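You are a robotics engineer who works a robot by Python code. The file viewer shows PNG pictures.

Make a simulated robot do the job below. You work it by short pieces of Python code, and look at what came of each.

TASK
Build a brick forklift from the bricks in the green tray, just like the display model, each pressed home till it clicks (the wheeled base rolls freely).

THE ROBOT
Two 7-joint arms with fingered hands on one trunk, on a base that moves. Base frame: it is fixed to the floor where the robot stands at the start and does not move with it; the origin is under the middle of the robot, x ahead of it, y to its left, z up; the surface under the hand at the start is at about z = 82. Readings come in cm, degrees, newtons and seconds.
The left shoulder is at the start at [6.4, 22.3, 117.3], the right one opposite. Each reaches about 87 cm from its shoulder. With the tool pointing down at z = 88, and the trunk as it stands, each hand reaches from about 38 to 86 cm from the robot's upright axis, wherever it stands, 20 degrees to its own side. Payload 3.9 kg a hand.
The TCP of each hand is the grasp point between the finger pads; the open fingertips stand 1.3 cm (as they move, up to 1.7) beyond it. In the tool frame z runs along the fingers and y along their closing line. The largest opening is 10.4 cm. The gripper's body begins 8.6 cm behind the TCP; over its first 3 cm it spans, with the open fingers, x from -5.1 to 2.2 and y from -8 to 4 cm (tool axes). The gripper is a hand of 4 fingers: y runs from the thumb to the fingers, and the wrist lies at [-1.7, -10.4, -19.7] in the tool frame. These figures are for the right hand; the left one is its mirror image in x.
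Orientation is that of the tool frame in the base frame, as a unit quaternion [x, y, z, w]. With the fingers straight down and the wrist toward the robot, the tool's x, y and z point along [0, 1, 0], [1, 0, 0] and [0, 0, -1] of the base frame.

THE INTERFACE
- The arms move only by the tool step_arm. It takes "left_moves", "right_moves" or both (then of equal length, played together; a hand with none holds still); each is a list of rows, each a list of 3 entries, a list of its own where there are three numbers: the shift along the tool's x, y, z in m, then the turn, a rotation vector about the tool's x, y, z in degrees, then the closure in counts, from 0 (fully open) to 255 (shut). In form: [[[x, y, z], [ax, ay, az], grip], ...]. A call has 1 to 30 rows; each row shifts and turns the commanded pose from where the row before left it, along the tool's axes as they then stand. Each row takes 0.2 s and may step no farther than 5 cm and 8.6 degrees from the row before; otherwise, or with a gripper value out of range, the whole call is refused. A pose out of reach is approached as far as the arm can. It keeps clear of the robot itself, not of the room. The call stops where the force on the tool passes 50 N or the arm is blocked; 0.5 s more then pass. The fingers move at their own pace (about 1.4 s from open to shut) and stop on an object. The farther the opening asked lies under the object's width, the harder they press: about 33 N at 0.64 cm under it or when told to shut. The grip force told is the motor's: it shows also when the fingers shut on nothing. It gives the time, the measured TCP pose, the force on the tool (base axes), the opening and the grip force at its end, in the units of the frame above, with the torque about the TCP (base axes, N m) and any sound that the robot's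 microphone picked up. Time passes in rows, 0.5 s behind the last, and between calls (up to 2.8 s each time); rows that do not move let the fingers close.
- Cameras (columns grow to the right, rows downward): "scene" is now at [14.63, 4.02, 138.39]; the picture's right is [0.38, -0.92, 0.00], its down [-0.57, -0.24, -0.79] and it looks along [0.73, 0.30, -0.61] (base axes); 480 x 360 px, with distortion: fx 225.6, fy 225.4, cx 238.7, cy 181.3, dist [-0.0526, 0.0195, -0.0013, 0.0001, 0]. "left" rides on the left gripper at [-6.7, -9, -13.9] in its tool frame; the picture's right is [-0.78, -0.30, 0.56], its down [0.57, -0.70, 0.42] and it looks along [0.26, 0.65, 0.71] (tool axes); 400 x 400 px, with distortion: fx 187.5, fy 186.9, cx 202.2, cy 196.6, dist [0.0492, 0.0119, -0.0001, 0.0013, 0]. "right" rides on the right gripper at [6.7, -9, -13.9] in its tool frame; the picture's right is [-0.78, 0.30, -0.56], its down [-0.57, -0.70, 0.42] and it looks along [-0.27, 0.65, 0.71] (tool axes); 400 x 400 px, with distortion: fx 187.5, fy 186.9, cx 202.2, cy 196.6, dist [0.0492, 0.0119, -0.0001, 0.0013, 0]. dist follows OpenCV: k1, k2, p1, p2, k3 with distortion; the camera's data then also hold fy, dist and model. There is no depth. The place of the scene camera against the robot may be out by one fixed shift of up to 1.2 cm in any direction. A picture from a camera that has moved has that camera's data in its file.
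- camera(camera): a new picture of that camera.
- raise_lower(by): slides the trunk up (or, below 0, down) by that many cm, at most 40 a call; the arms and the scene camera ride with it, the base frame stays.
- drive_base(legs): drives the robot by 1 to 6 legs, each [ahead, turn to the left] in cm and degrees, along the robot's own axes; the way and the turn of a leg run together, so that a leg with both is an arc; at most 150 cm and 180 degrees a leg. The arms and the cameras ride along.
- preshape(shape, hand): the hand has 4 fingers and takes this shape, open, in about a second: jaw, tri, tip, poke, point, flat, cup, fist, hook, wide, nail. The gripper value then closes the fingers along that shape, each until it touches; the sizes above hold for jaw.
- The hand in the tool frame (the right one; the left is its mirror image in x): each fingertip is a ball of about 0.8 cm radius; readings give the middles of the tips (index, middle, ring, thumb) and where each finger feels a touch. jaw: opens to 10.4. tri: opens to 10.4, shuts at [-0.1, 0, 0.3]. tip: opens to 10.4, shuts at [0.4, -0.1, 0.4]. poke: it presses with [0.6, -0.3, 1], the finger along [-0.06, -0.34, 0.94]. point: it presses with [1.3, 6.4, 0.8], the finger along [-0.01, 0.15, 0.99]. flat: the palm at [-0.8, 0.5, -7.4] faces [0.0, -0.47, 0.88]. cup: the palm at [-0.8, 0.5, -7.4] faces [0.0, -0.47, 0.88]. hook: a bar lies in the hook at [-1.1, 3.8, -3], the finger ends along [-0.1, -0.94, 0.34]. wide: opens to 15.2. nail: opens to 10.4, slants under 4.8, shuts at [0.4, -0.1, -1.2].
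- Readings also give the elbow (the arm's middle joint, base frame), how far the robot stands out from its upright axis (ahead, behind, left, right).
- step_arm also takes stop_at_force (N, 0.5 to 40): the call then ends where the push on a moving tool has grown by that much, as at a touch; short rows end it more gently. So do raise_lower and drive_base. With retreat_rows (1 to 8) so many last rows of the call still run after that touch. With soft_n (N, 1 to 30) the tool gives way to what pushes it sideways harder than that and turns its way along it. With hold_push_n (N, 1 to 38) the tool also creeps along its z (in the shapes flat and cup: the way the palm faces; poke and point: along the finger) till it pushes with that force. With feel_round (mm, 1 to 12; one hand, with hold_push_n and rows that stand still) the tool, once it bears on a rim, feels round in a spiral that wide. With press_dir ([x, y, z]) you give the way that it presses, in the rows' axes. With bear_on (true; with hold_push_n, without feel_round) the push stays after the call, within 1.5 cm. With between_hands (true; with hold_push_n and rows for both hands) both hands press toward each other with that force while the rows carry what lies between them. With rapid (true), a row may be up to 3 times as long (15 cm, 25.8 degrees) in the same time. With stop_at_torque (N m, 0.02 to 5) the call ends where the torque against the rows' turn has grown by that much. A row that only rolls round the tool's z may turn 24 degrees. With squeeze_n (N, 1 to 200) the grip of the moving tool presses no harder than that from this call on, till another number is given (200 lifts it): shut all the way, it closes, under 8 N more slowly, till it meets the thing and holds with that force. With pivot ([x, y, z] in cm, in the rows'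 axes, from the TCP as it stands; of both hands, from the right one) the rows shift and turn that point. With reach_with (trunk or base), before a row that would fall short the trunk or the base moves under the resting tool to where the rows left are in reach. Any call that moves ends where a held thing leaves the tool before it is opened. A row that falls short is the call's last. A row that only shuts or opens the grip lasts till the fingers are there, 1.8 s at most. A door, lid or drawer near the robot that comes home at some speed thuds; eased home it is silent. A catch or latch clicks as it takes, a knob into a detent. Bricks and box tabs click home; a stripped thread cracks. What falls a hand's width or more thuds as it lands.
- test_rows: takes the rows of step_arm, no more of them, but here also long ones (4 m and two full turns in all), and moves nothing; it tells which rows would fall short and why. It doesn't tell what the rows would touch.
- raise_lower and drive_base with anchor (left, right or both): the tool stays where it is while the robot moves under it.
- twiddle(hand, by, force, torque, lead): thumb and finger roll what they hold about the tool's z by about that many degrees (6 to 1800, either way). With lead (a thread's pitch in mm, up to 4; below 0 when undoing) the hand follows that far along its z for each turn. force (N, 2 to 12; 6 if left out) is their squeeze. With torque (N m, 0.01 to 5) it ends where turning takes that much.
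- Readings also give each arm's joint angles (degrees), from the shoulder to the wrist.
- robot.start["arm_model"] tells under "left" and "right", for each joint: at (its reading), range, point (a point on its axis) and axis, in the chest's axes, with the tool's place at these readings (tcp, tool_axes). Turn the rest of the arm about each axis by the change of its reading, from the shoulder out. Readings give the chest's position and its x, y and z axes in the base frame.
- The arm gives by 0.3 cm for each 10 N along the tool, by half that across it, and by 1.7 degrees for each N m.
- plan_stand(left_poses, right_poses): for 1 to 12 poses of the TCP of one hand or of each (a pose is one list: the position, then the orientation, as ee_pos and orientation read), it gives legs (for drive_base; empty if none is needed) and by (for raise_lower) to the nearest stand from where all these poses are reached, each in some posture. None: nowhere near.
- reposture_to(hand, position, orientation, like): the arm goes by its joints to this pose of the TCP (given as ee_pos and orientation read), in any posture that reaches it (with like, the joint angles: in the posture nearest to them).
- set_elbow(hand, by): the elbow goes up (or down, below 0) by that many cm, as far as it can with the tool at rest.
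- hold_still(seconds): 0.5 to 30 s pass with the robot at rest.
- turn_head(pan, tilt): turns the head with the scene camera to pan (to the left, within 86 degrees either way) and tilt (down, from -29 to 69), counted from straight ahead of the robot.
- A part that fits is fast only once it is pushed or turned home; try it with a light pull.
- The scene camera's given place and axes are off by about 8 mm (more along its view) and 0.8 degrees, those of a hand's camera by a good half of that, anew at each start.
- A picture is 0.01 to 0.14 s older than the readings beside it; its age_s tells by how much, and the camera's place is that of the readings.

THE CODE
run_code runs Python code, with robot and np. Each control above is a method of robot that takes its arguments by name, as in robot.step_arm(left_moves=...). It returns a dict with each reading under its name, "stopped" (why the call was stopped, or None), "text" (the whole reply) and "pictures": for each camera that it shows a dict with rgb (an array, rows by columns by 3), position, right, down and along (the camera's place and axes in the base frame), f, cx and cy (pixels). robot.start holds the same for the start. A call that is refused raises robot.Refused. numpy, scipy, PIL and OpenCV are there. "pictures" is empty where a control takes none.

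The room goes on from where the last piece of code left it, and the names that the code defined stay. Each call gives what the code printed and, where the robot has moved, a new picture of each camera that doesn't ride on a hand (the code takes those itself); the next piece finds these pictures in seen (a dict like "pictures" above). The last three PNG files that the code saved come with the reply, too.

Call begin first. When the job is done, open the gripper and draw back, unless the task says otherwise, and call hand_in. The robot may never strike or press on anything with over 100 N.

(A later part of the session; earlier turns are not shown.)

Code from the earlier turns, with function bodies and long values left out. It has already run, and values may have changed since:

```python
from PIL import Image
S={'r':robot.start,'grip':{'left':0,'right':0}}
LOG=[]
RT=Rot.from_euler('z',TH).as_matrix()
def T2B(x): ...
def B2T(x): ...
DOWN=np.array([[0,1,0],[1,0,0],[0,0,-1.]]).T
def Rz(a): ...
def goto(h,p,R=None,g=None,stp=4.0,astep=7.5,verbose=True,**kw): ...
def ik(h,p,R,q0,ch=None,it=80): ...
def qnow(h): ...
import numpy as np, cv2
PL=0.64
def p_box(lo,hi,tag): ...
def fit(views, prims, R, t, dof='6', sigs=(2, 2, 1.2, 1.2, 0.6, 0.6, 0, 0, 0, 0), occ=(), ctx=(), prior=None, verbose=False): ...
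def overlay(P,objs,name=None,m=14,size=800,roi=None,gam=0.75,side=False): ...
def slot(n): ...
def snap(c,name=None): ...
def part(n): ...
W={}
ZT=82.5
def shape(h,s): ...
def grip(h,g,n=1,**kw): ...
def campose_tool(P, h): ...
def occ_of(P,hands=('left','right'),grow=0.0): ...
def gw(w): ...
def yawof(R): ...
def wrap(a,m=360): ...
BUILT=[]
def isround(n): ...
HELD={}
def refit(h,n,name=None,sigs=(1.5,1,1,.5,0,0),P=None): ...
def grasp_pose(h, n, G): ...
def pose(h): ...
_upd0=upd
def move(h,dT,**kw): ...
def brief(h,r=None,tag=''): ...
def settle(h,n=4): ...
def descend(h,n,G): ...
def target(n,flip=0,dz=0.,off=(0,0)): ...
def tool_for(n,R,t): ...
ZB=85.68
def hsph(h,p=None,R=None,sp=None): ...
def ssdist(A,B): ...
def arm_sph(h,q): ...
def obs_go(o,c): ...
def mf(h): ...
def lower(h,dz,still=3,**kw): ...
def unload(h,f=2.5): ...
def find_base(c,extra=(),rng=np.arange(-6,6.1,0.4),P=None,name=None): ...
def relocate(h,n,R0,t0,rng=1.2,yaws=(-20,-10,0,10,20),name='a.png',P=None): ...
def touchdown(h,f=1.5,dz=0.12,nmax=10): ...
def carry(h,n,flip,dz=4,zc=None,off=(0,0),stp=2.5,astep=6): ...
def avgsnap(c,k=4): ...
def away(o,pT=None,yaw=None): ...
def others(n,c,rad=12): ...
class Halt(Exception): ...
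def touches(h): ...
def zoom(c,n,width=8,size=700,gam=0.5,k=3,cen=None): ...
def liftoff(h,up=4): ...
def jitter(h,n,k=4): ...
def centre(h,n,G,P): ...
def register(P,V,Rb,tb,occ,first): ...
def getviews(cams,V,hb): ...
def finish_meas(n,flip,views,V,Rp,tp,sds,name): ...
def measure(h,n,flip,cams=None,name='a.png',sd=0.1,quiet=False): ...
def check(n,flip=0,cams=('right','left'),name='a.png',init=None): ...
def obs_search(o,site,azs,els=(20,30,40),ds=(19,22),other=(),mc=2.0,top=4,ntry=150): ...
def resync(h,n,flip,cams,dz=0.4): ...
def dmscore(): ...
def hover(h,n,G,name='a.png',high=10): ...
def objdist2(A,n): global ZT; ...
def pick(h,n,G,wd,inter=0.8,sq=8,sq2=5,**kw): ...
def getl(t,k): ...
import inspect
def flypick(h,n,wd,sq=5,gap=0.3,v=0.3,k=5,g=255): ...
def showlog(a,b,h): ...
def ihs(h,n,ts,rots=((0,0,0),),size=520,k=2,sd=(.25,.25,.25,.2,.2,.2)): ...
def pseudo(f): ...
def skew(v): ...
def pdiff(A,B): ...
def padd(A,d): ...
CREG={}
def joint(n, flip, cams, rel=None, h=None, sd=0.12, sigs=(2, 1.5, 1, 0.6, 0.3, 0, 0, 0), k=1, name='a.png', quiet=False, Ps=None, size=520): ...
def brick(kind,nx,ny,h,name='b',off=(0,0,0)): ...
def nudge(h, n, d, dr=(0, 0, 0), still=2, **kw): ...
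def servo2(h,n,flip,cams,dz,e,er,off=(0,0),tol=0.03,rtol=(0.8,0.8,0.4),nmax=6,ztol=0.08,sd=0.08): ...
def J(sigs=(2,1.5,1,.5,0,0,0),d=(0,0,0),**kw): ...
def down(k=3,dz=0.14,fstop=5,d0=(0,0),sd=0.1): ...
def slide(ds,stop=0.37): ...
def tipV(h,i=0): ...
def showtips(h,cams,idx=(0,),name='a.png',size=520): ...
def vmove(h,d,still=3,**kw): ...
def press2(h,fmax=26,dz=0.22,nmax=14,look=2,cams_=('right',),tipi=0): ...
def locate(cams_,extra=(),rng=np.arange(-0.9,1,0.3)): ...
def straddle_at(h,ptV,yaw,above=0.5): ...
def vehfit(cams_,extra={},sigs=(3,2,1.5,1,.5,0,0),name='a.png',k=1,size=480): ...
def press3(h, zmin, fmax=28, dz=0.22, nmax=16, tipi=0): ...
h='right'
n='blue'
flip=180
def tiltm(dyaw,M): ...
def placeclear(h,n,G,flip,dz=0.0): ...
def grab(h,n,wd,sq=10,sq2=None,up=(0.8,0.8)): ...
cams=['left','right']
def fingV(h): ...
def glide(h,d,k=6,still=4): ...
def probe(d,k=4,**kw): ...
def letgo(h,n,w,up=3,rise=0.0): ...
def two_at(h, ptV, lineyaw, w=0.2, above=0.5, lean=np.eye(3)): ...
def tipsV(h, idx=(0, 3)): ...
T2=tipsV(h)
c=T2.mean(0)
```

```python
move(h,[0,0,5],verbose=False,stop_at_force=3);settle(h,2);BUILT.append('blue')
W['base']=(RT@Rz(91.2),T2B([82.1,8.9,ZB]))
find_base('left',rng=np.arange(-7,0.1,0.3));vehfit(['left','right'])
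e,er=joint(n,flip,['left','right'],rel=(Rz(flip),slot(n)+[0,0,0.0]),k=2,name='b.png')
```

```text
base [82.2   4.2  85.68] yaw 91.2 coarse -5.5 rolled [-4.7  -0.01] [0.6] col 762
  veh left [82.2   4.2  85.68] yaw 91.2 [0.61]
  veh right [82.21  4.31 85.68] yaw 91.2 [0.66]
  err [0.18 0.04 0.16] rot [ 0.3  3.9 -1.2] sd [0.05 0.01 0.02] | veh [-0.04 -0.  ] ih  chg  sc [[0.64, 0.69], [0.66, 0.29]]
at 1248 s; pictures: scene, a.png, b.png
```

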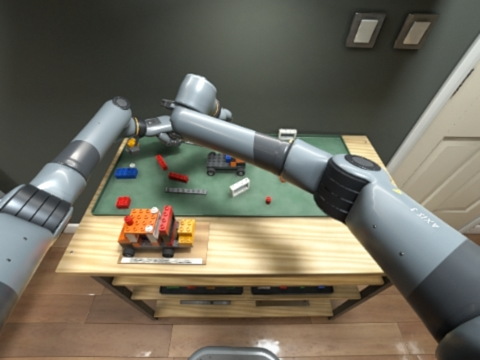

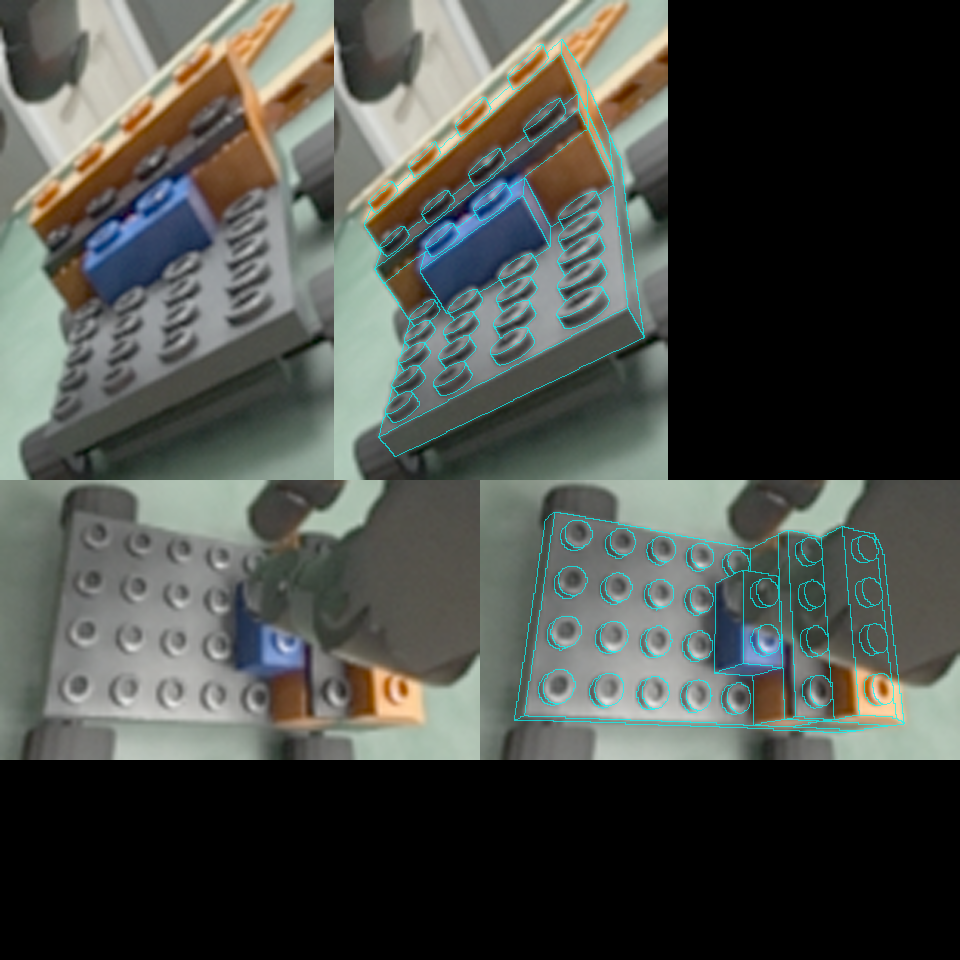

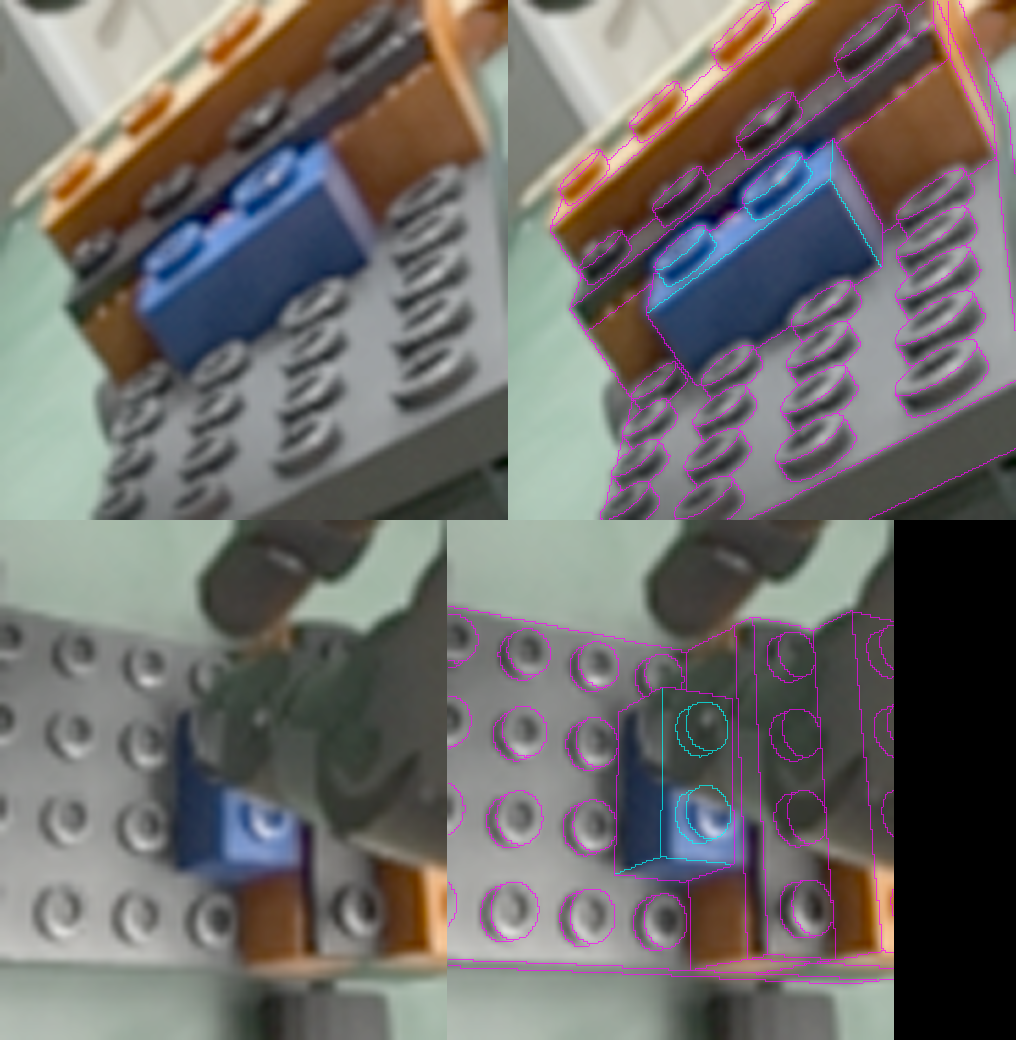

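```python
h='right';n='w_a';flip=180
print([(p['t'],p['lo'],p['hi']) for p in part(n)[:5]])
G=dict(dyaw=82.5,pt=(0,0,2.3),tp=(0.5,-0.1,0.35),w=8.0,hov=3.6)
P=hover(h,n,G,high=9)
Pa=descend(h,n,dict(G,pre=2.4));print(mf(h));centre(h,n,G,Pa)
Image.fromarray(overlay(snap(h),[(part(n),*W[n])],m=20,size=600,gam=0.6,side=True)).save('b.png')
```

```text
[('poly', array([-0.79, -3.19,  0.  ]), array([0.79, 3.19, 0.64])), ('poly', array([-0.79, -3.19,  3.2 ]), array([0.79, 3.19, 3.84])), ('poly', array([-0.79, -3.19,  0.64]), array([ 0.79, -2.69,  3.2 ])), ('poly', array([-0.79,  2.69,  0.64]), array([0.79, 3.19, 3.2 ])), ('cyl', array([-0.47, -2.88,  3.84]), array([ 0.47, -1.93,  4.24]))]
hover [71.4  -0.01 85.15] yaw 119 [ 63.  27. -54.  67. 100. -82. -75.] 0.0 33 other arm 20.2 forearm (np.float64(10.594033941725016), 'base')
refit w_a [71.04 -0.47 82.5 ] yaw 36.5 moved [ 0.03 -0.12  0.  ] -0.2 [0.67]
  clearance at grasp (np.float64(1.2800000000000011), 'floor') excl. floor (3.36, 'base') x range low 67.4 69.1 y 2.5 4.2
 T [71.42 -0.28 85.12] F [ 0.2  0.  -0.4] M [-0.01  0.03 -0.02] w 8.1 gf 0.2 tips [[1.14, 4.59, 0.52], [-1.15, -0.41, -4.54], [0.07, -4.92, 0.35]] {'mean force': [-0.05, 0.51, 0.0]} 
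in tool [0.3  0.01 0.37] want (0.5, -0.1, 0.35) dyaw -0.3 [0.48]
[0.13 0.49 0.  ]
at 1260 s; pictures: scene, a.png, b.png
```

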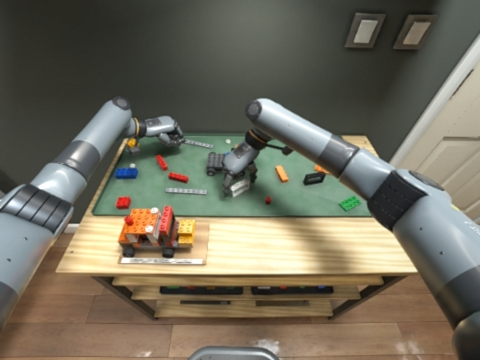

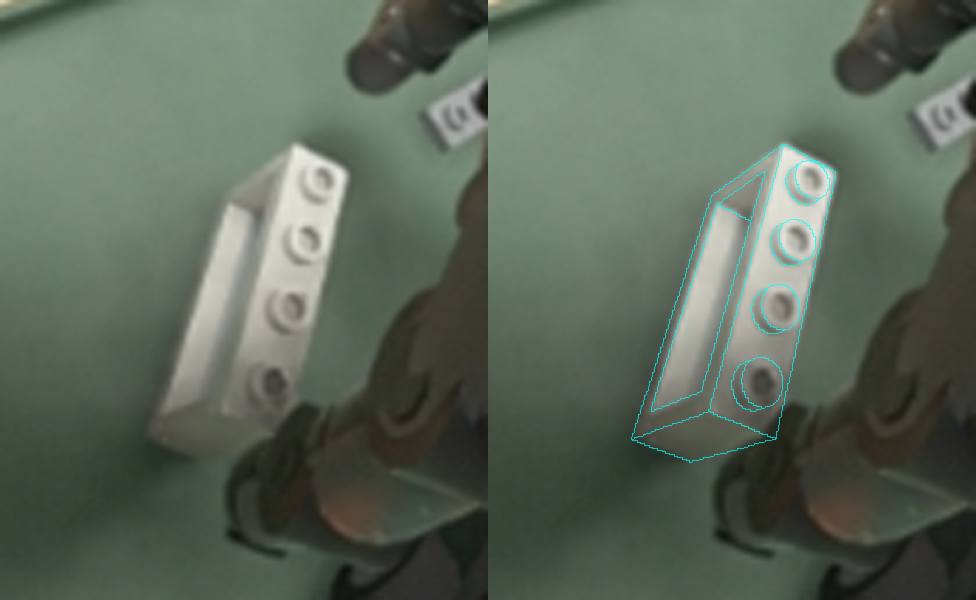

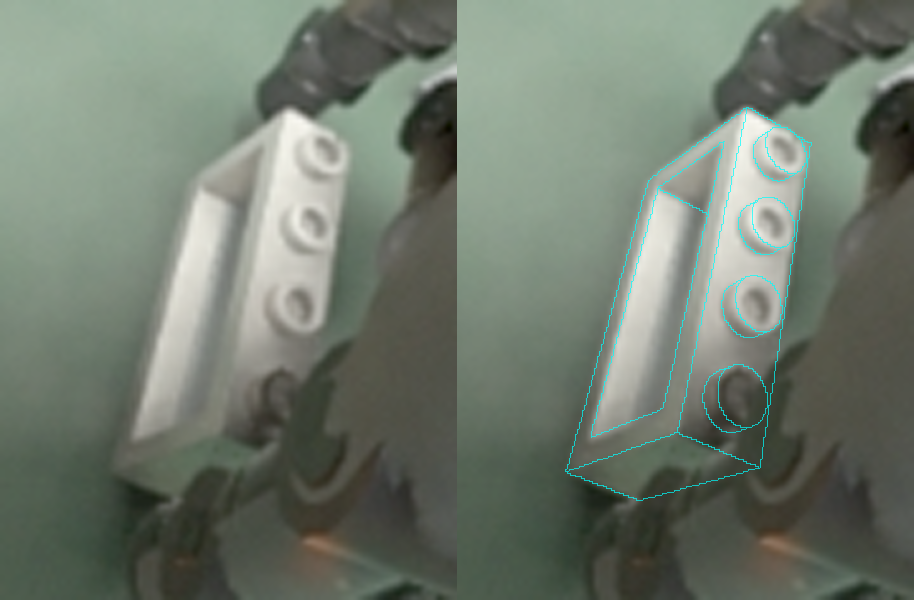

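```python
def centre2(h,n,G,tol=0.07,it=2):
    for i in range(it+1):
        P=avgsnap(h,2);p,R=campose_tool(P,h)
        R2,t2,inf=fit([P],part(n),*W[n],'6',sigs=(2,1.5,1,.5,0,0),occ=occ_of(P)+others(n,W[n][1]),prior=(*W[n],(.5,.5,.12,.004,.004,.2)))
        d=R.T@(t2+R2@np.array(G['pt'],float)-p)-G['tp'];print('  off',d,'z %.2f'%t2[2],'dyaw %.1f'%wrap(yawof(R@G.get('tilt',np.eye(3)).T@DOWN.T)-yawof(R2)-G['dyaw']),inf['sc'])
        dw=R@d;dw[2]=0;S['inh']=(h,R.T@R2,R.T@(t2-p));W[n]=(RT@Rz(yawof(R2)) if not isround(n) else W[n][0],np.r_[t2[:2],W[n][1][2]])
        if np.linalg.norm(dw)<tol or i==it: break
        goto(h,pose(h)[0]+dw*0.85,verbose=False);settle(h,2)
centre2(h,n,G)
ok=grab(h,n,6.4,12,9)
t0_=HELD[n][2]
Image.fromarray(ihs(h,n,[t0_+[0,0,0.1],t0_+[0,-0.3,0.2],t0_+[0,0,0.45]])).save('a.png')
```

```text
off [0.01 0.01 0.04] z 82.37 dyaw 0.4 [0.49]
  shut T [71.46  0.1  85.05] F [ 0.4 -0.3  0.2] M [-0.02  0.02  0.  ] w 5.91 gf 12.1 tips [[0.99, 3.57, 0.44], [-1.03, -0.33, -5.23], [-0.08, -3.84, 0.27]] {'touch': [[0.96, 3.13, 0.49], None, None, [0.01, -3.14, 0.3]]} 
  lift T [71.42 -0.03 86.8 ] F [-0.  -0.4  0.2] M [-0.01 -0.02 -0.01] w 5.91 gf 11.9 tips [[0.99, 3.57, 0.44], [-1.12, -0.21, -5.7], [-0.08, -3.84, 0.27]] {'touch': [[0.92, 3.18, 0.41], None, None, [0.07, -3.17, 0.3]]} 
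  held T [71.43 -0.02 86.8 ] F [0.3 0.1 0.3] M [ 0.01 -0.03  0.02] w 5.95 gf 9.4 tips [[0.99, 3.57, 0.44], [-1.12, -0.21, -5.7], [0.01, -3.79, 0.26]] {'mean force': [0.05, 0.18, -0.16], 'touch': [[0.89, 3.12, 0.41], None, None, [0.08, -3.22, 0.36]]} 
  ih 0.59 [0.28 0.34 3.11] [-7.1 -3.1 -3.5] z 83.70
  ih 0.58 [0.44 0.06 2.6 ] [-1.8 -4.2 -1. ] z 84.21
  ih 0.58 [0.39 0.1  2.75] [-5.7 -3.8 -3. ] z 84.05
at 1264 s; pictures: scene, a.png
```

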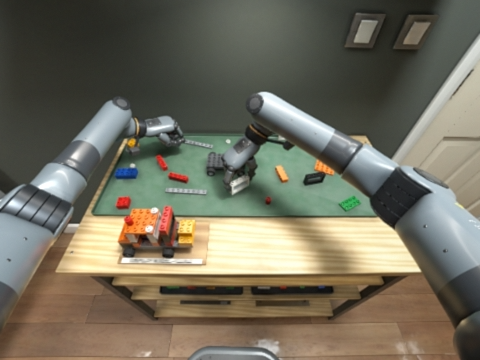

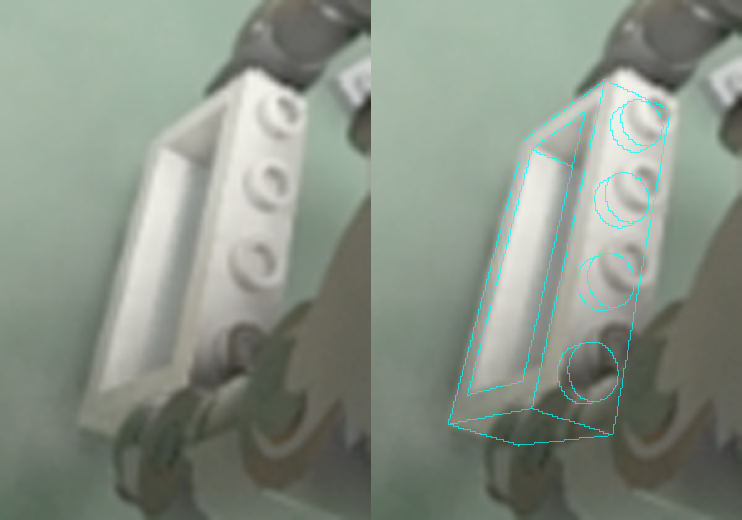

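```python
HELD[n]=(h,S['inh'][1],np.array([0.47,-0.03,2.65]))
move(h,[0,0,4],verbose=False)
carry(h,n,flip,dz=2.6,zc=97,off=(0.5,0))
def observe2(o,h,n,flip,azs,els=(20,28),ds=(17,20,23),mc=1.8,pick=0,zs=None,dzs=(0,3)):
    if S['r'][o+'_shape']!='fist':
        if pose(o)[0][2]<93: move(o,[0,0,94-pose(o)[0][2]],verbose=False)
        shape(o,'fist')
    site=target(n)[1]+[0,0,0.8 if zs is None else zs];oth=[]
    for dz in dzs:
        p,R=tool_for(n,*target(n,flip,dz));oth.append(np.r_[hsph(h,p,R),arm_sph(h,ik(h,p,R,qnow(h))[0])])
    oth.append(np.r_[hsph(h),arm_sph(h,qnow(h))])
    O=obs_search(o,site,azs,els,ds=ds,other=oth,mc=mc,top=3,ntry=250);assert O
    obs_go(o,O[pick]);CREG.clear();return O
O=observe2('left',h,n,flip,(120,130,140))
cams=['left','right'];vehfit(cams,name=None)
e,er=joint(n,flip,cams,h=h,sd=0.2,sigs=(3,2,2,1.5,1,.6,.3,0,0))
```

```text
carry to [82.24  1.78 93.49] yaw -6 [ 70.  26. -66.  79.  38. -78.  74.] 0.0 37
  to other arm 16.3
 T [82.35  1.86 93.41] F [ 1.   0.6 -0.7] M [ 0.03 -0.01  0.01] w 5.95 gf 9.0 tips [[0.99, 3.57, 0.44], [-1.12, -0.21, -5.7], [0.01, -3.79, 0.26]] {'mean force': [-0.22, -0.07, -0.27], 'touch': [[0.91, 3.13, 0.4], None, None, [0.13, -3.21, 0.31]]} 
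[89.9 11.7 88. ] (120, 28, 17, 0.5, -0.45) hand 3.9 obj 3.6 [ 50.  36. -45.  72.  63. -36. -18.] 59
[89.2  7.9 89. ] (120, 28, 17, 0.4, -0.2) hand 2.5 obj 3.9 [ 50.  31. -35.  67.  81. -41. -43.] 54
[91.  10.7 90.8] (120, 28, 17, 0.5, -0.45) hand 3.4 obj 5.7 [ 50.  37. -45.  75.  60. -32. -27.] 60
obs [89.93 11.76 87.93] elbow [ 44.74  34.42 105.17]
  veh left [82.19  4.17 85.68] yaw 91.1 [0.62]
  veh right [82.16  4.33 85.68] yaw 90.7 [0.63]
  err [ 0.36 -0.05  2.57] rot [ 0.3 -1.1  2. ] sd [0.01 0.01 0.01] | veh [0.12 0.06] ih [0.53 0.01 2.62] chg [ 0.06  0.04 -0.03] sc [[0.69, 0.7], [0.63, 0.65]]
at 1286 s; pictures: scene, a.png
```

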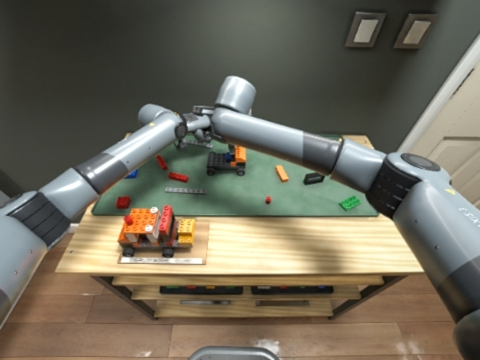

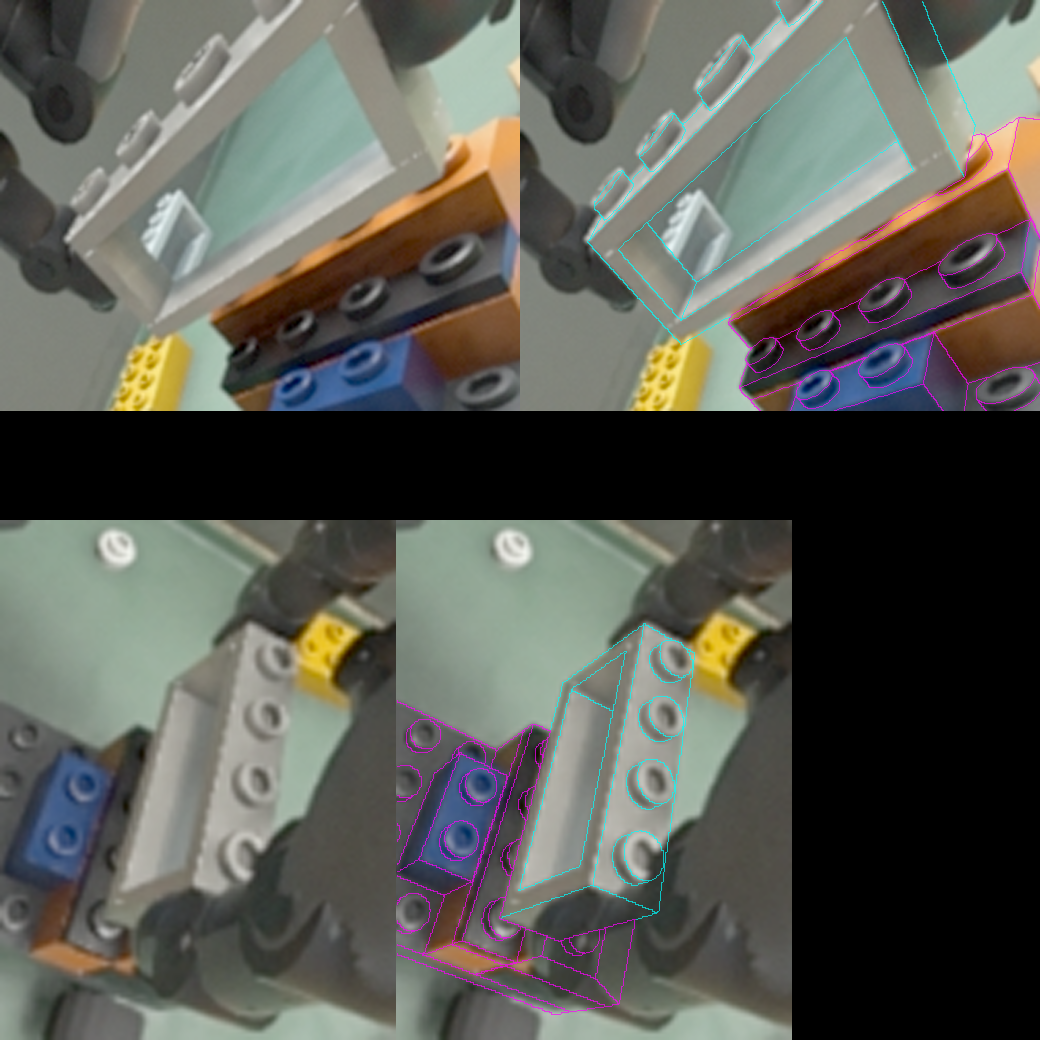

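```python
_brick1=brick;WIN=[0.64,0.64,0.64]
def brick(kind,nx,ny,h,name='b',off=(0,0,0)):
    P=_brick1(kind,nx,ny,h,name,off)
    if kind=='win':
        o=np.array(off,float);a,b,c=WIN;H=h*PL
        bx=[([-.79,-3.19,0],[.79,3.19,b]),([-.79,-3.19,H-c],[.79,3.19,H]),([-.79,-3.19,b],[.79,-3.19+a,H-c]),([-.79,3.19-a,b],[.79,3.19,H-c])]
        P=[p_box(np.array(lo)+o,np.array(hi)+o,P[i]['tag']) for i,(lo,hi) in enumerate(bx)]+list(P[4:])
    return P
Ps=S['Ps']
for w_ in ((0.5,.64,.64),(0.63,.64,.64),(0.75,.64,.64),(0.63,.64,.54),(0.63,.64,.74)):
    WIN[:]=w_;print(w_,end='');joint(n,flip,cams,rel=S['rel'],h=h,sd=0.3,Ps=Ps,name=None,sigs=(1,.5,0,0,0))
```

```text
(0.5, 0.64, 0.64)  err [ 0.37 -0.03  2.62] rot [0.1 0.2 1.8] sd [0.01 0.01 0.  ] | veh [-0. -0.] ih [0.49 0.01 2.6 ] chg [-0.04  0.   -0.01] sc [[0.69, 0.74], [0.63, 0.66]]
(0.63, 0.64, 0.64)  err [ 0.37 -0.03  2.63] rot [0.  0.3 2. ] sd [0.01 0.01 0.  ] | veh [-0. -0.] ih [0.49 0.02 2.6 ] chg [-0.    0.   -0.01] sc [[0.69, 0.72], [0.63, 0.65]]
(0.75, 0.64, 0.64)  err [ 0.36 -0.04  2.62] rot [0.  0.3 2. ] sd [0.01 0.01 0.01] | veh [0. 0.] ih [0.49 0.03 2.6 ] chg [-0.    0.01  0.01] sc [[0.69, 0.71], [0.63, 0.64]]
(0.63, 0.64, 0.54)  err [ 0.36 -0.03  2.63] rot [0.  0.5 2. ] sd [0.01 0.01 0.01] | veh [-0. -0.] ih [0.49 0.02 2.6 ] chg [-0.   -0.01 -0.01] sc [[0.69, 0.72], [0.63, 0.65]]
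(0.63, 0.64, 0.74)  err [ 0.37 -0.04  2.63] rot [-0.   0.4  2.1] sd [0.01 0.01 0.01] | veh [-0. -0.] ih [0.49 0.02 2.6 ] chg [0.   0.01 0.01] sc [[0.69, 0.71], [0.63, 0.65]]
at 1286 s; pictures: none, as the robot has not moved
```

```python
WIN[:]=(0.5,.64,.64)
e,er=joint(n,flip,cams,rel=S['rel'],h=h,sd=0.3,Ps=Ps,name=None,sigs=(1,.5,0,0,0))
e,er=servo2(h,n,flip,cams,0.9,e,er,off=(0.25,0),tol=0.1,nmax=2,ztol=0.2)
e,er=servo2(h,n,flip,cams,0.54,e,er,off=(0.08,0),tol=0.04,nmax=5,rtol=(0.6,1.0,0.4))
```

```text
err [ 0.37 -0.03  2.62] rot [0.1 0.3 1.9] sd [0.01 0.01 0.  ] | veh [0. 0.] ih [0.49 0.02 2.61] chg [ 0.   -0.    0.01] sc [[0.69, 0.74], [0.63, 0.66]]
  err [ 0.28 -0.04  0.95] rot [ 0.4 -0.1  0.4] sd [0.01 0.   0.01] | veh [-0.   -0.01] ih [ 0.5  -0.04  2.56] chg [ 0.01 -0.06 -0.04] sc [[0.72, 0.72], [0.61, 0.66]]
  err [ 0.28 -0.06  0.94] rot [ 0.3 -0.  -0. ] sd [0.01 0.   0.01] | veh [0.02 0.01] ih [ 0.49 -0.04  2.56] chg [-0.01  0.   -0.  ] sc [[0.71, 0.71], [0.62, 0.66]]
  err [0.1  0.03 0.55] rot [ 0.5  0.  -0.4] sd [0.01 0.01 0.01] | veh [-0.01  0.  ] ih [ 0.51 -0.06  2.56] chg [ 0.02 -0.02 -0.01] sc [[0.7, 0.73], [0.62, 0.65]]
at 1289 s; pictures: scene, a.png
```

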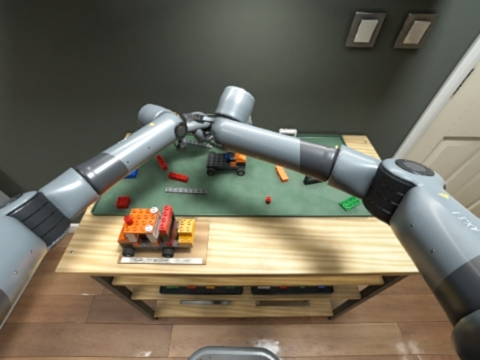

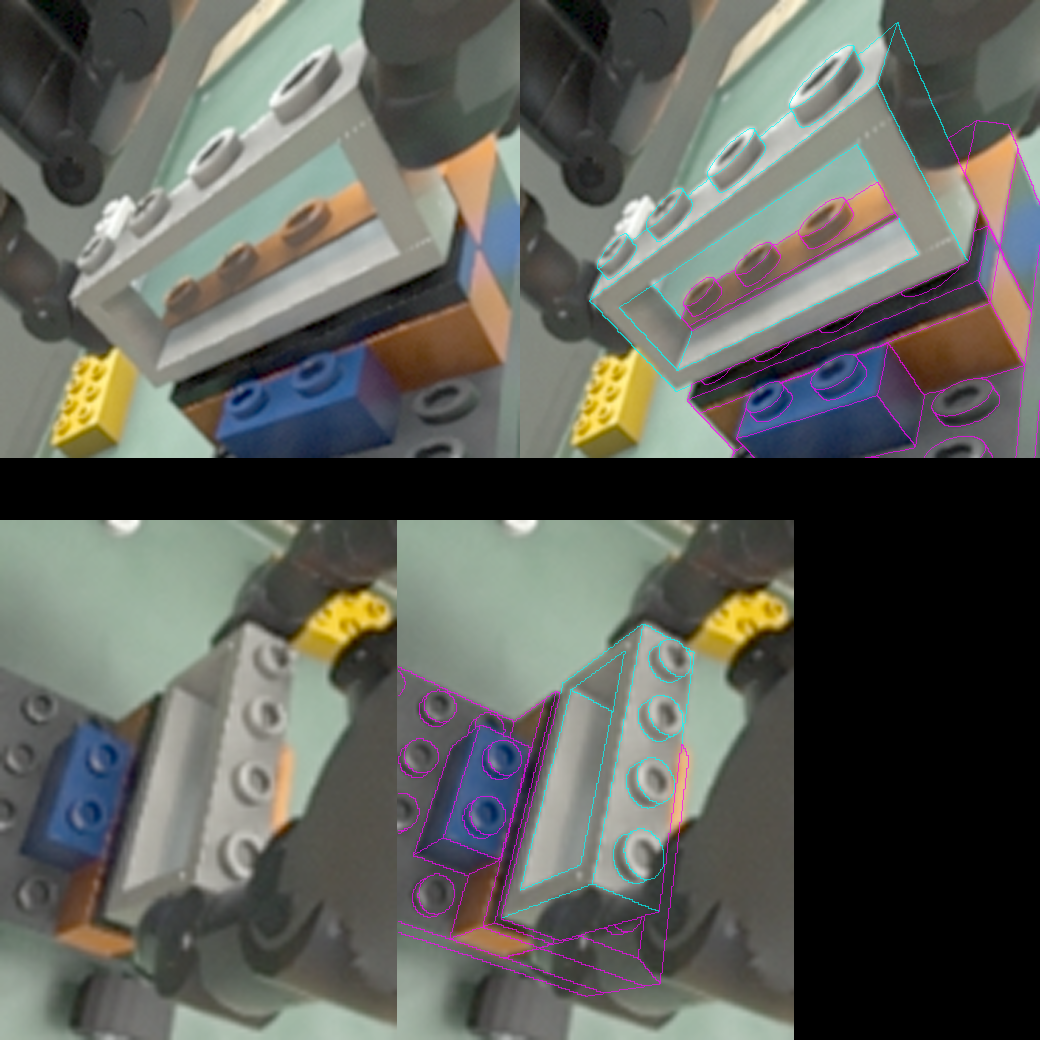

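```python
nudge(h,n,[-0.04,-0.02,-0.03],[-0.4,0.3,0.3],still=3);e,er=J(name=None,sigs=(1,.5,0,0))
e,er=probe([-e[0]-0.08,-e[1]*0.8,0.33-e[2]],k=6,name=None)
e,er=down(2,0.1,1.5)
```

```text
err [0.04 0.05 0.5 ] rot [-0.   0.5  0.3] sd [0.01 0.01 0.01] | veh [ 0. -0.] ih [ 0.5  -0.05  2.54] chg [-0.    0.01 -0.01] sc [[0.7, 0.74], [0.62, 0.65]]
[np.float64(-0.11692429712570311), np.float64(-0.03997659067428525), np.float64(-0.17355517412783877)] F [0.1 0.2 0.3] w 5.87   err [ 0.   -0.01  0.41] rot [ 0.3  0.6 -0.1] sd [0.01 0.01 0.01] | veh [-0.07 -0.  ] ih [ 0.49 -0.06  2.56] chg [-0.02 -0.01  0.02] sc [[0.71, 0.72], [0.62, 0.65]]
 F [0.3 0.7 0.9] w 5.87 touch z [0.46, 0.21]   err [-0.    0.01  0.32] rot [0.2 0.3 0.2] sd [0.01 0.01 0.01] | veh [-0.01  0.  ] ih [ 0.48 -0.07  2.55] chg [-0.01 -0.01 -0.01] sc [[0.71, 0.71], [0.63, 0.64]]
 F [ 0.  -0.4  2.3] w 5.86 touch z [0.42, 0.19]   err [-0.    0.01  0.31] rot [0.1 0.6 0.2] sd [0.01 0.01 0.01] | veh [ 0. -0.] ih [ 0.47 -0.04  2.53] chg [-0.01  0.03 -0.02] sc [[0.71, 0.72], [0.63, 0.65]]
at 1294 s; pictures: scene, a.png
```

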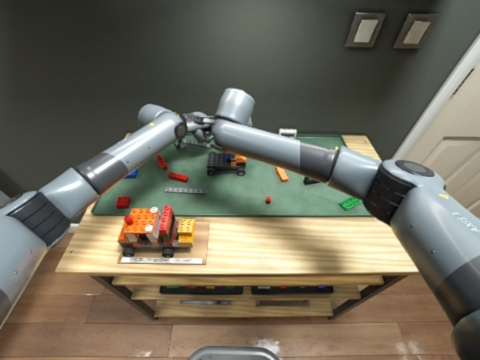

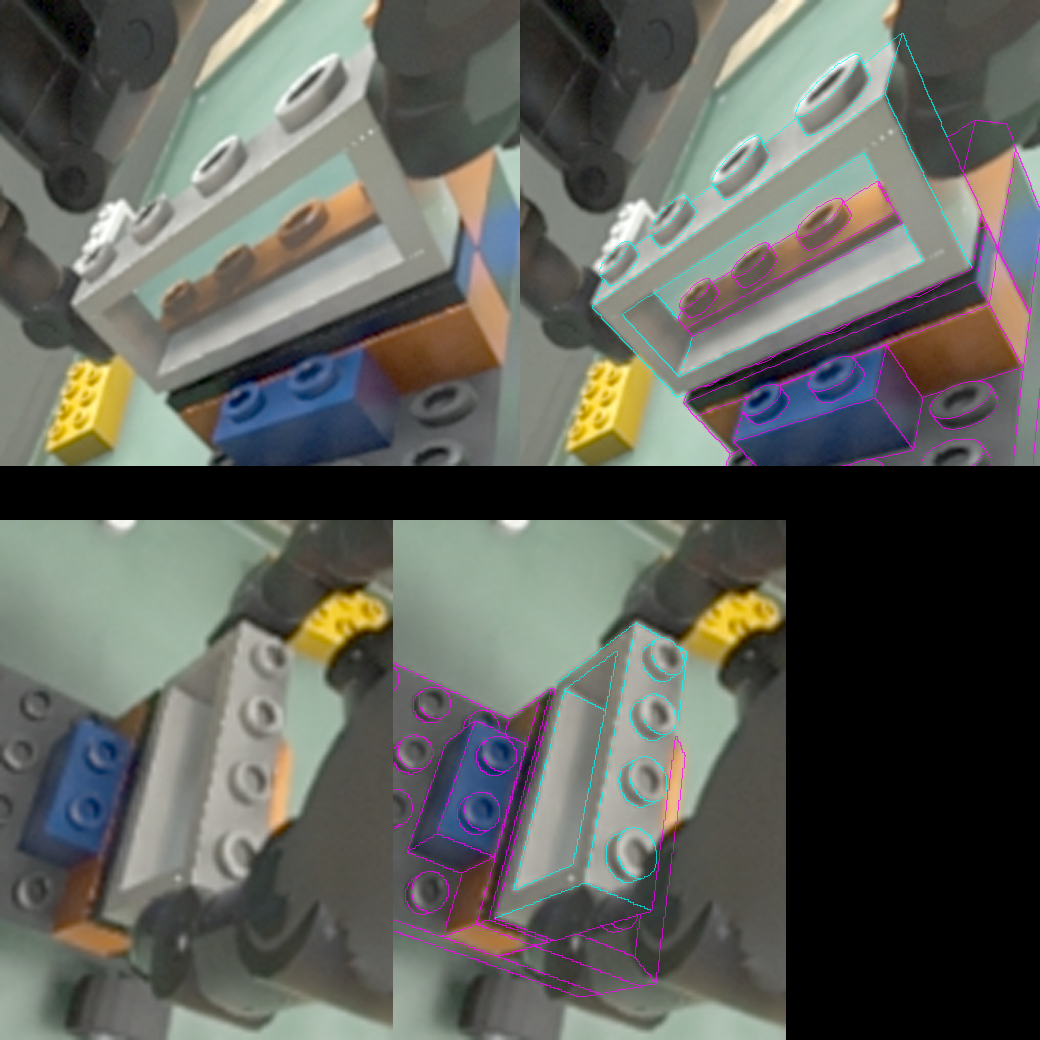

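```python
grip(h,255,squeeze_n=20);settle(h,3);brief(h)
def pressin(fmax=18,dz=0.2,k=10,tilt=4):
    for i in range(k):
        e,er=down(1,dz,99)
        if S['r'].get('heard') or mf(h)[2]>fmax or np.abs(er).max()>tilt or np.abs(e[:2]).max()>0.2: break
    return e,er
e,er=pressin()
```

```text
T [82.1   1.47 91.16] F [-0.3  0.1  2. ] M [ 0.03  0.05 -0.07] w 5.74 gf 19.9 tips [[0.99, 3.57, 0.44], [-1.12, -0.21, -5.7], [-0.02, -3.67, 0.3]] {'mean force': [-0.21, -0.15, 2.77], 'touch': [[0.87, 3.11, 0.44], None, None, [0.0, -3.15, 0.24]]} 
 F [0.1 0.6 4.8] w 5.57 touch z [0.42, 0.29]   err [-0.01  0.    0.28] rot [-0.   0.6  0.4] sd [0.01 0.01 0.01] | veh [0.02 0.09] ih [0.44 0.01 2.5 ] chg [-0.03  0.06 -0.03] sc [[0.71, 0.71], [0.63, 0.64]]
 F [-0.1  1.4  6.6] w 5.56 touch z [0.43, 0.36]   err [-0.02  0.    0.26] rot [-0.   1.   0.4] sd [0.01 0.01 0.01] | veh [-0.06  0.01] ih [0.42 0.   2.48] chg [-0.02 -0.01 -0.01] sc [[0.69, 0.72], [0.63, 0.63]]
 F [0.5 1.8 8.4] w 5.55 touch z [0.38, 0.32]   err [-0.   -0.01  0.11] rot [0.1 1.3 0.3] sd [0.01 0.01 0.01] | veh [-0.09 -0.  ] ih [0.41 0.   2.48] chg [-0.01  0.   -0.  ] sc [[0.7, 0.7], [0.63, 0.64]]
  EXTRA {'heard': 'click'}
 F [0.1 1.8 8.2] w 5.55 touch z [0.35, 0.33] click  err [0.01 0.01 0.  ] rot [0.2 1.2 0.1] sd [0.01 0.01 0.01] | veh [ 0.12 -0.02] ih [ 0.42 -0.01  2.47] chg [ 0.02 -0.02 -0.02] sc [[0.71, 0.69], [0.63, 0.62]]
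at 1300 s; pictures: scene, a.png
```

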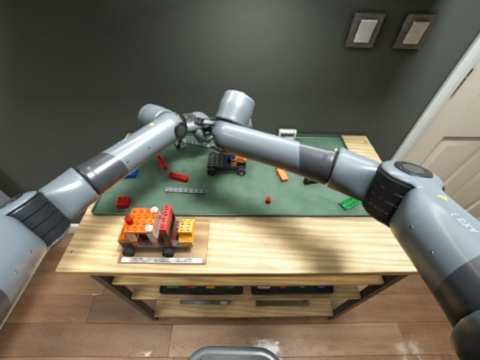

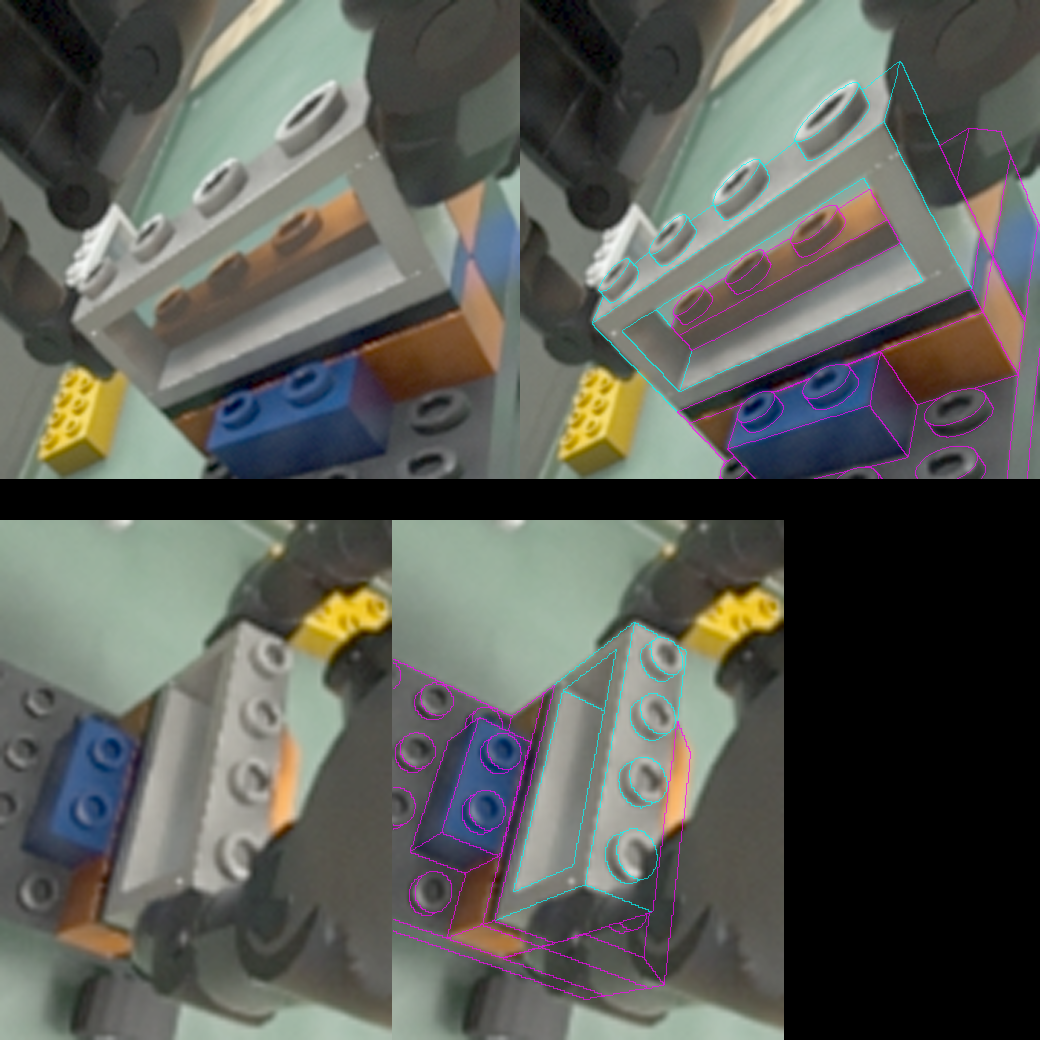

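```python
nudge(h,n,[0,0.08,0.25],still=3);grip(h,255,squeeze_n=6);settle(h,2)
letgo(h,n,7.6,up=6);BUILT.append(n)
vehfit(['left','right']);
```

```text
T [82.33  1.39 90.75] F [-0.3  0.3  0.8] M [ 0.02 -0.03  0.07] w 6.17 gf 5.6 tips [[1.03, 3.75, 0.48], [-1.12, -0.21, -5.7], [0.06, -3.86, 0.26]] {'mean force': [0.34, 0.17, 1.26], 'touch': [[0.98, 3.18, 0.54], None, None, [0.23, -3.17, 0.33]]} 
  opened T [82.34  1.38 90.7 ] F [ 0.5 -0.5  0.9] M [-0.02  0.02 -0.04] w 7.7 gf 0.1 tips [[1.07, 4.44, 0.56], [-1.17, -0.32, -4.59], [0.01, -4.57, 0.33]] {'mean force': [-0.05, 0.38, 0.17]} 
  veh left [82.21  4.25 85.68] yaw 91.1 [0.73]
  veh right [82.18  4.25 85.68] yaw 90.7 [0.7]
at 1312 s; pictures: scene, a.png
```

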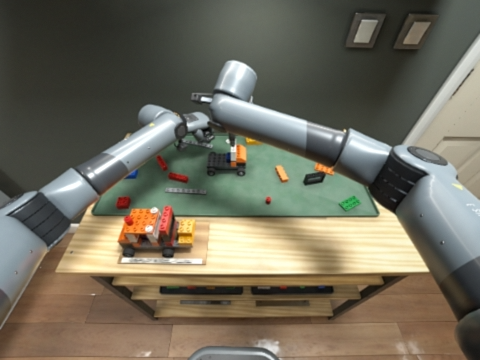

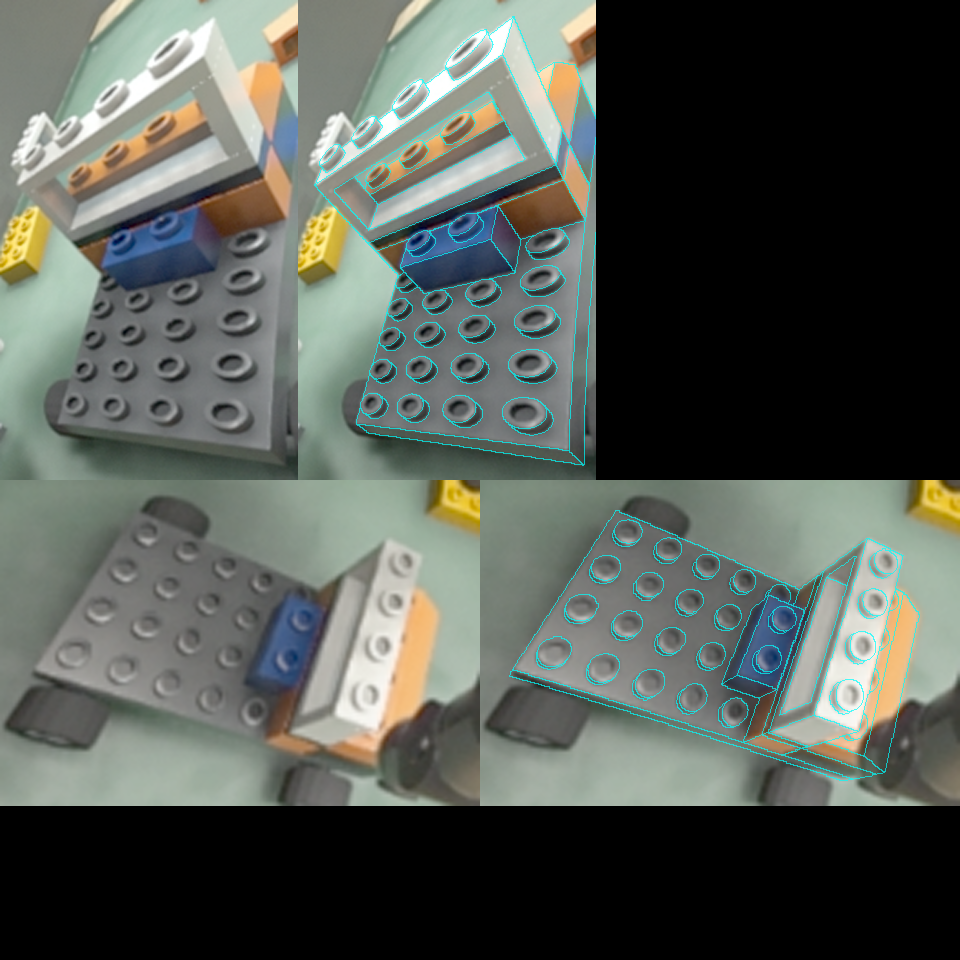

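```python
away('left',[76,30,100],-50)
h='right';n='green'
grip(h,gw(1.55));settle(h,3);ft=np.array(S['r'][h+'_fingertips']);d=ft[0]-ft[3];c=(ft[0]+ft[3])/2;sk=np.degrees(np.arctan2(d[0],d[1]));print(np.linalg.norm(d),sk,c)
W[n]=(W[n][0]@Rz(180),W[n][1]);print(yawof(W[n][0]))
G=dict(dyaw=-sk,pt=(0,0,0.64+1.05),tp=tuple(c),w=1.55,hov=3.0)
P=hover(h,n,G,high=10)
```

```text
3.3059491829125265 14.372778684461851 [ 0.4  -0.15  0.39]
119.56944157043856
hover [ 67.7  -33.55  84.58] yaw 105 [ 42.  64. -40.  78. 111. -88. -91.] 0.0 27 other arm 55.3 forearm (np.float64(16.226802752322044), 'floor')
refit green [ 67.21 -34.09  82.5 ] yaw 119.2 moved [-0.14 -0.3   0.  ] -0.4 [0.61]
  clearance at grasp (np.float64(0.7750000000000057), 'floor') excl. floor (5.91, 'kwin') x range low 65.6 68.9 y -36.4 -31.8
at 1330 s; pictures: scene, a.png
```

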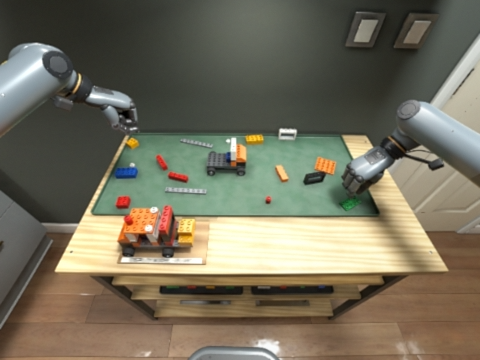

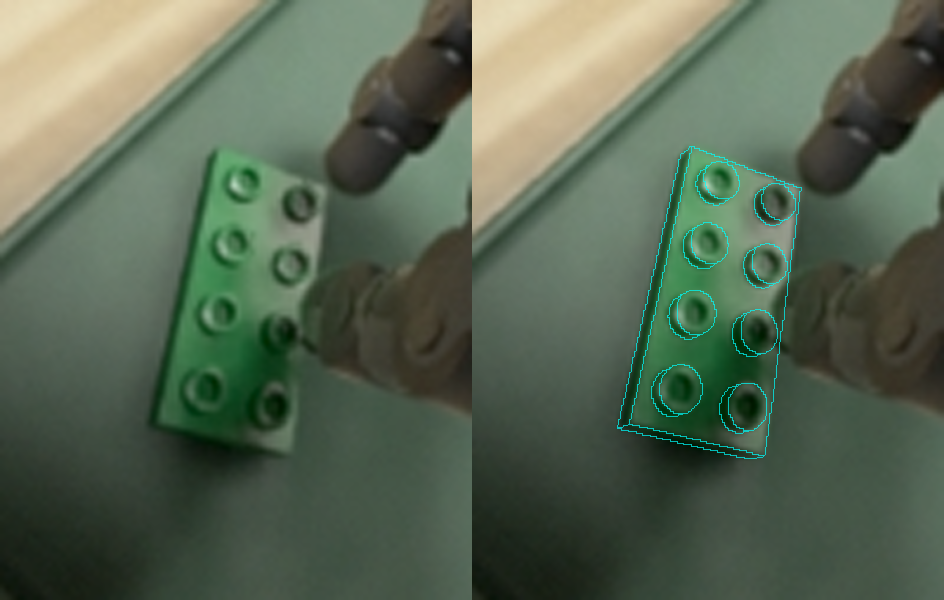

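```python
p,R=grasp_pose(h,n,G);goto(h,p+[0,0,0.7],R,stop_at_force=3,verbose=False);settle(h,2);centre2(h,n,G)
touchdown(h,f=0.8,dz=0.12,nmax=10);print(touches(h))
lower(h,-0.08);brief(h)
def drag(h,n,xy,yaw,stp=0.8):
    p0,R0=pose(h);Rw,tw=W[n];dR=Rz(wrap(yaw-yawof(Rw)));t2=np.r_[T2B([*xy,0])[:2],tw[2]]
    r=goto(h,t2+dR@(p0-tw),dR@R0,stp=stp,astep=2.5,stop_at_force=4,verbose=False);W[n]=(dR@Rw,t2);settle(h,2);brief(h);return r
drag(h,n,(69.8,-29),100)
refit(h,n,'a.png',sigs=(3,2,1.5,1,.5,0));
```

```text
off [-0.22  0.09  0.66] z 82.51 dyaw 0.1 [0.56]
  off [-0.06  0.02  0.63] z 82.52 dyaw 0.1 [0.56]
  touch at z 84.40 F 1.5
[[1.3, 1.65, 1.05], [0.23, -2.15, 1.08]]
 T [ 67.5  -33.82  84.37] F [0.1 0.2 0.5] M [0.   0.01 0.03] w 1.75 gf 0.0 tips [[0.77, 1.31, 0.35], [-1.1, -0.37, -4.66], [0.04, -1.56, 0.19]] {'mean force': [0.4, 0.22, 0.48]} 
 T [ 70.22 -28.89  84.4 ] F [ 1.4 -0.5 -0.6] M [ 0.02 -0.01  0.01] w 1.4 gf 0.1 tips [[0.82, 1.45, 0.4], [-1.21, -0.37, -4.63], [-0.04, -1.56, 0.26]] {'mean force': [-0.06, 0.22, -0.05]} 
refit green [ 70.38 -29.03  82.5 ] yaw 90.2 moved [ 0.58 -0.03  0.  ] -9.8 [0.6]
at 1346 s; pictures: scene, a.png
```

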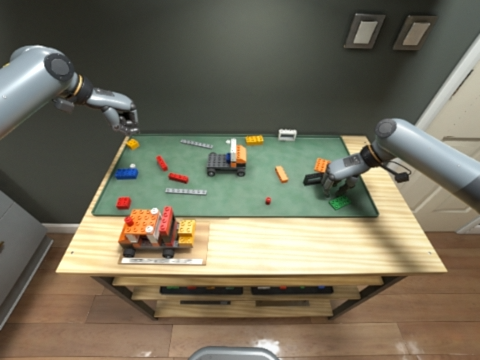

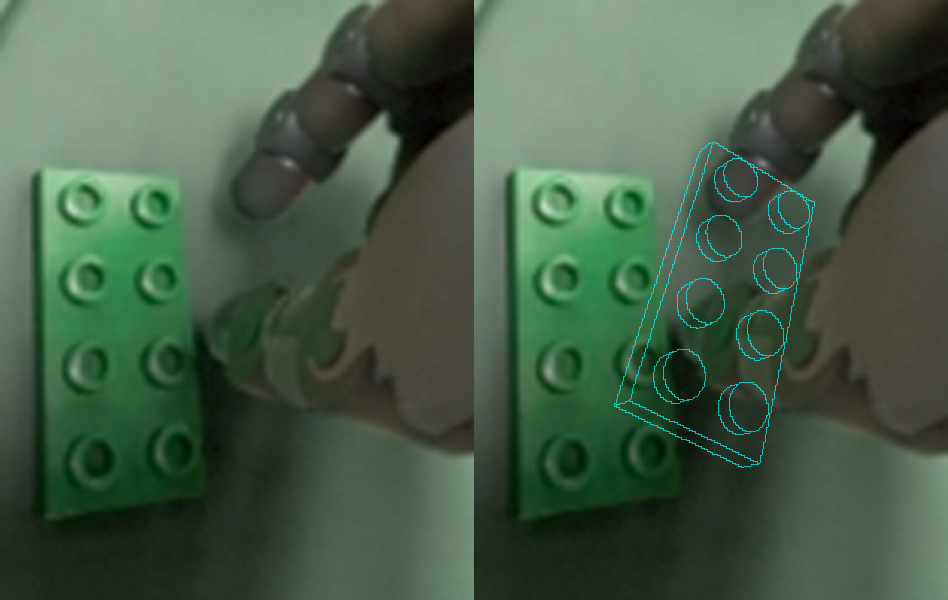

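```python
move(h,[0,0,3.5],verbose=False);settle(h,2)
relocate(h,n,RT@Rz(118),T2B([67.3,-30.8,ZT]),rng=2.0,yaws=(-15,-5,5,15));
```

```text
refit green [ 67.63 -31.21  82.5 ] yaw 116.0 moved [-0.42 -0.13  0.  ] 3.0 [0.67]
at 1347 s; pictures: scene, a.png
```

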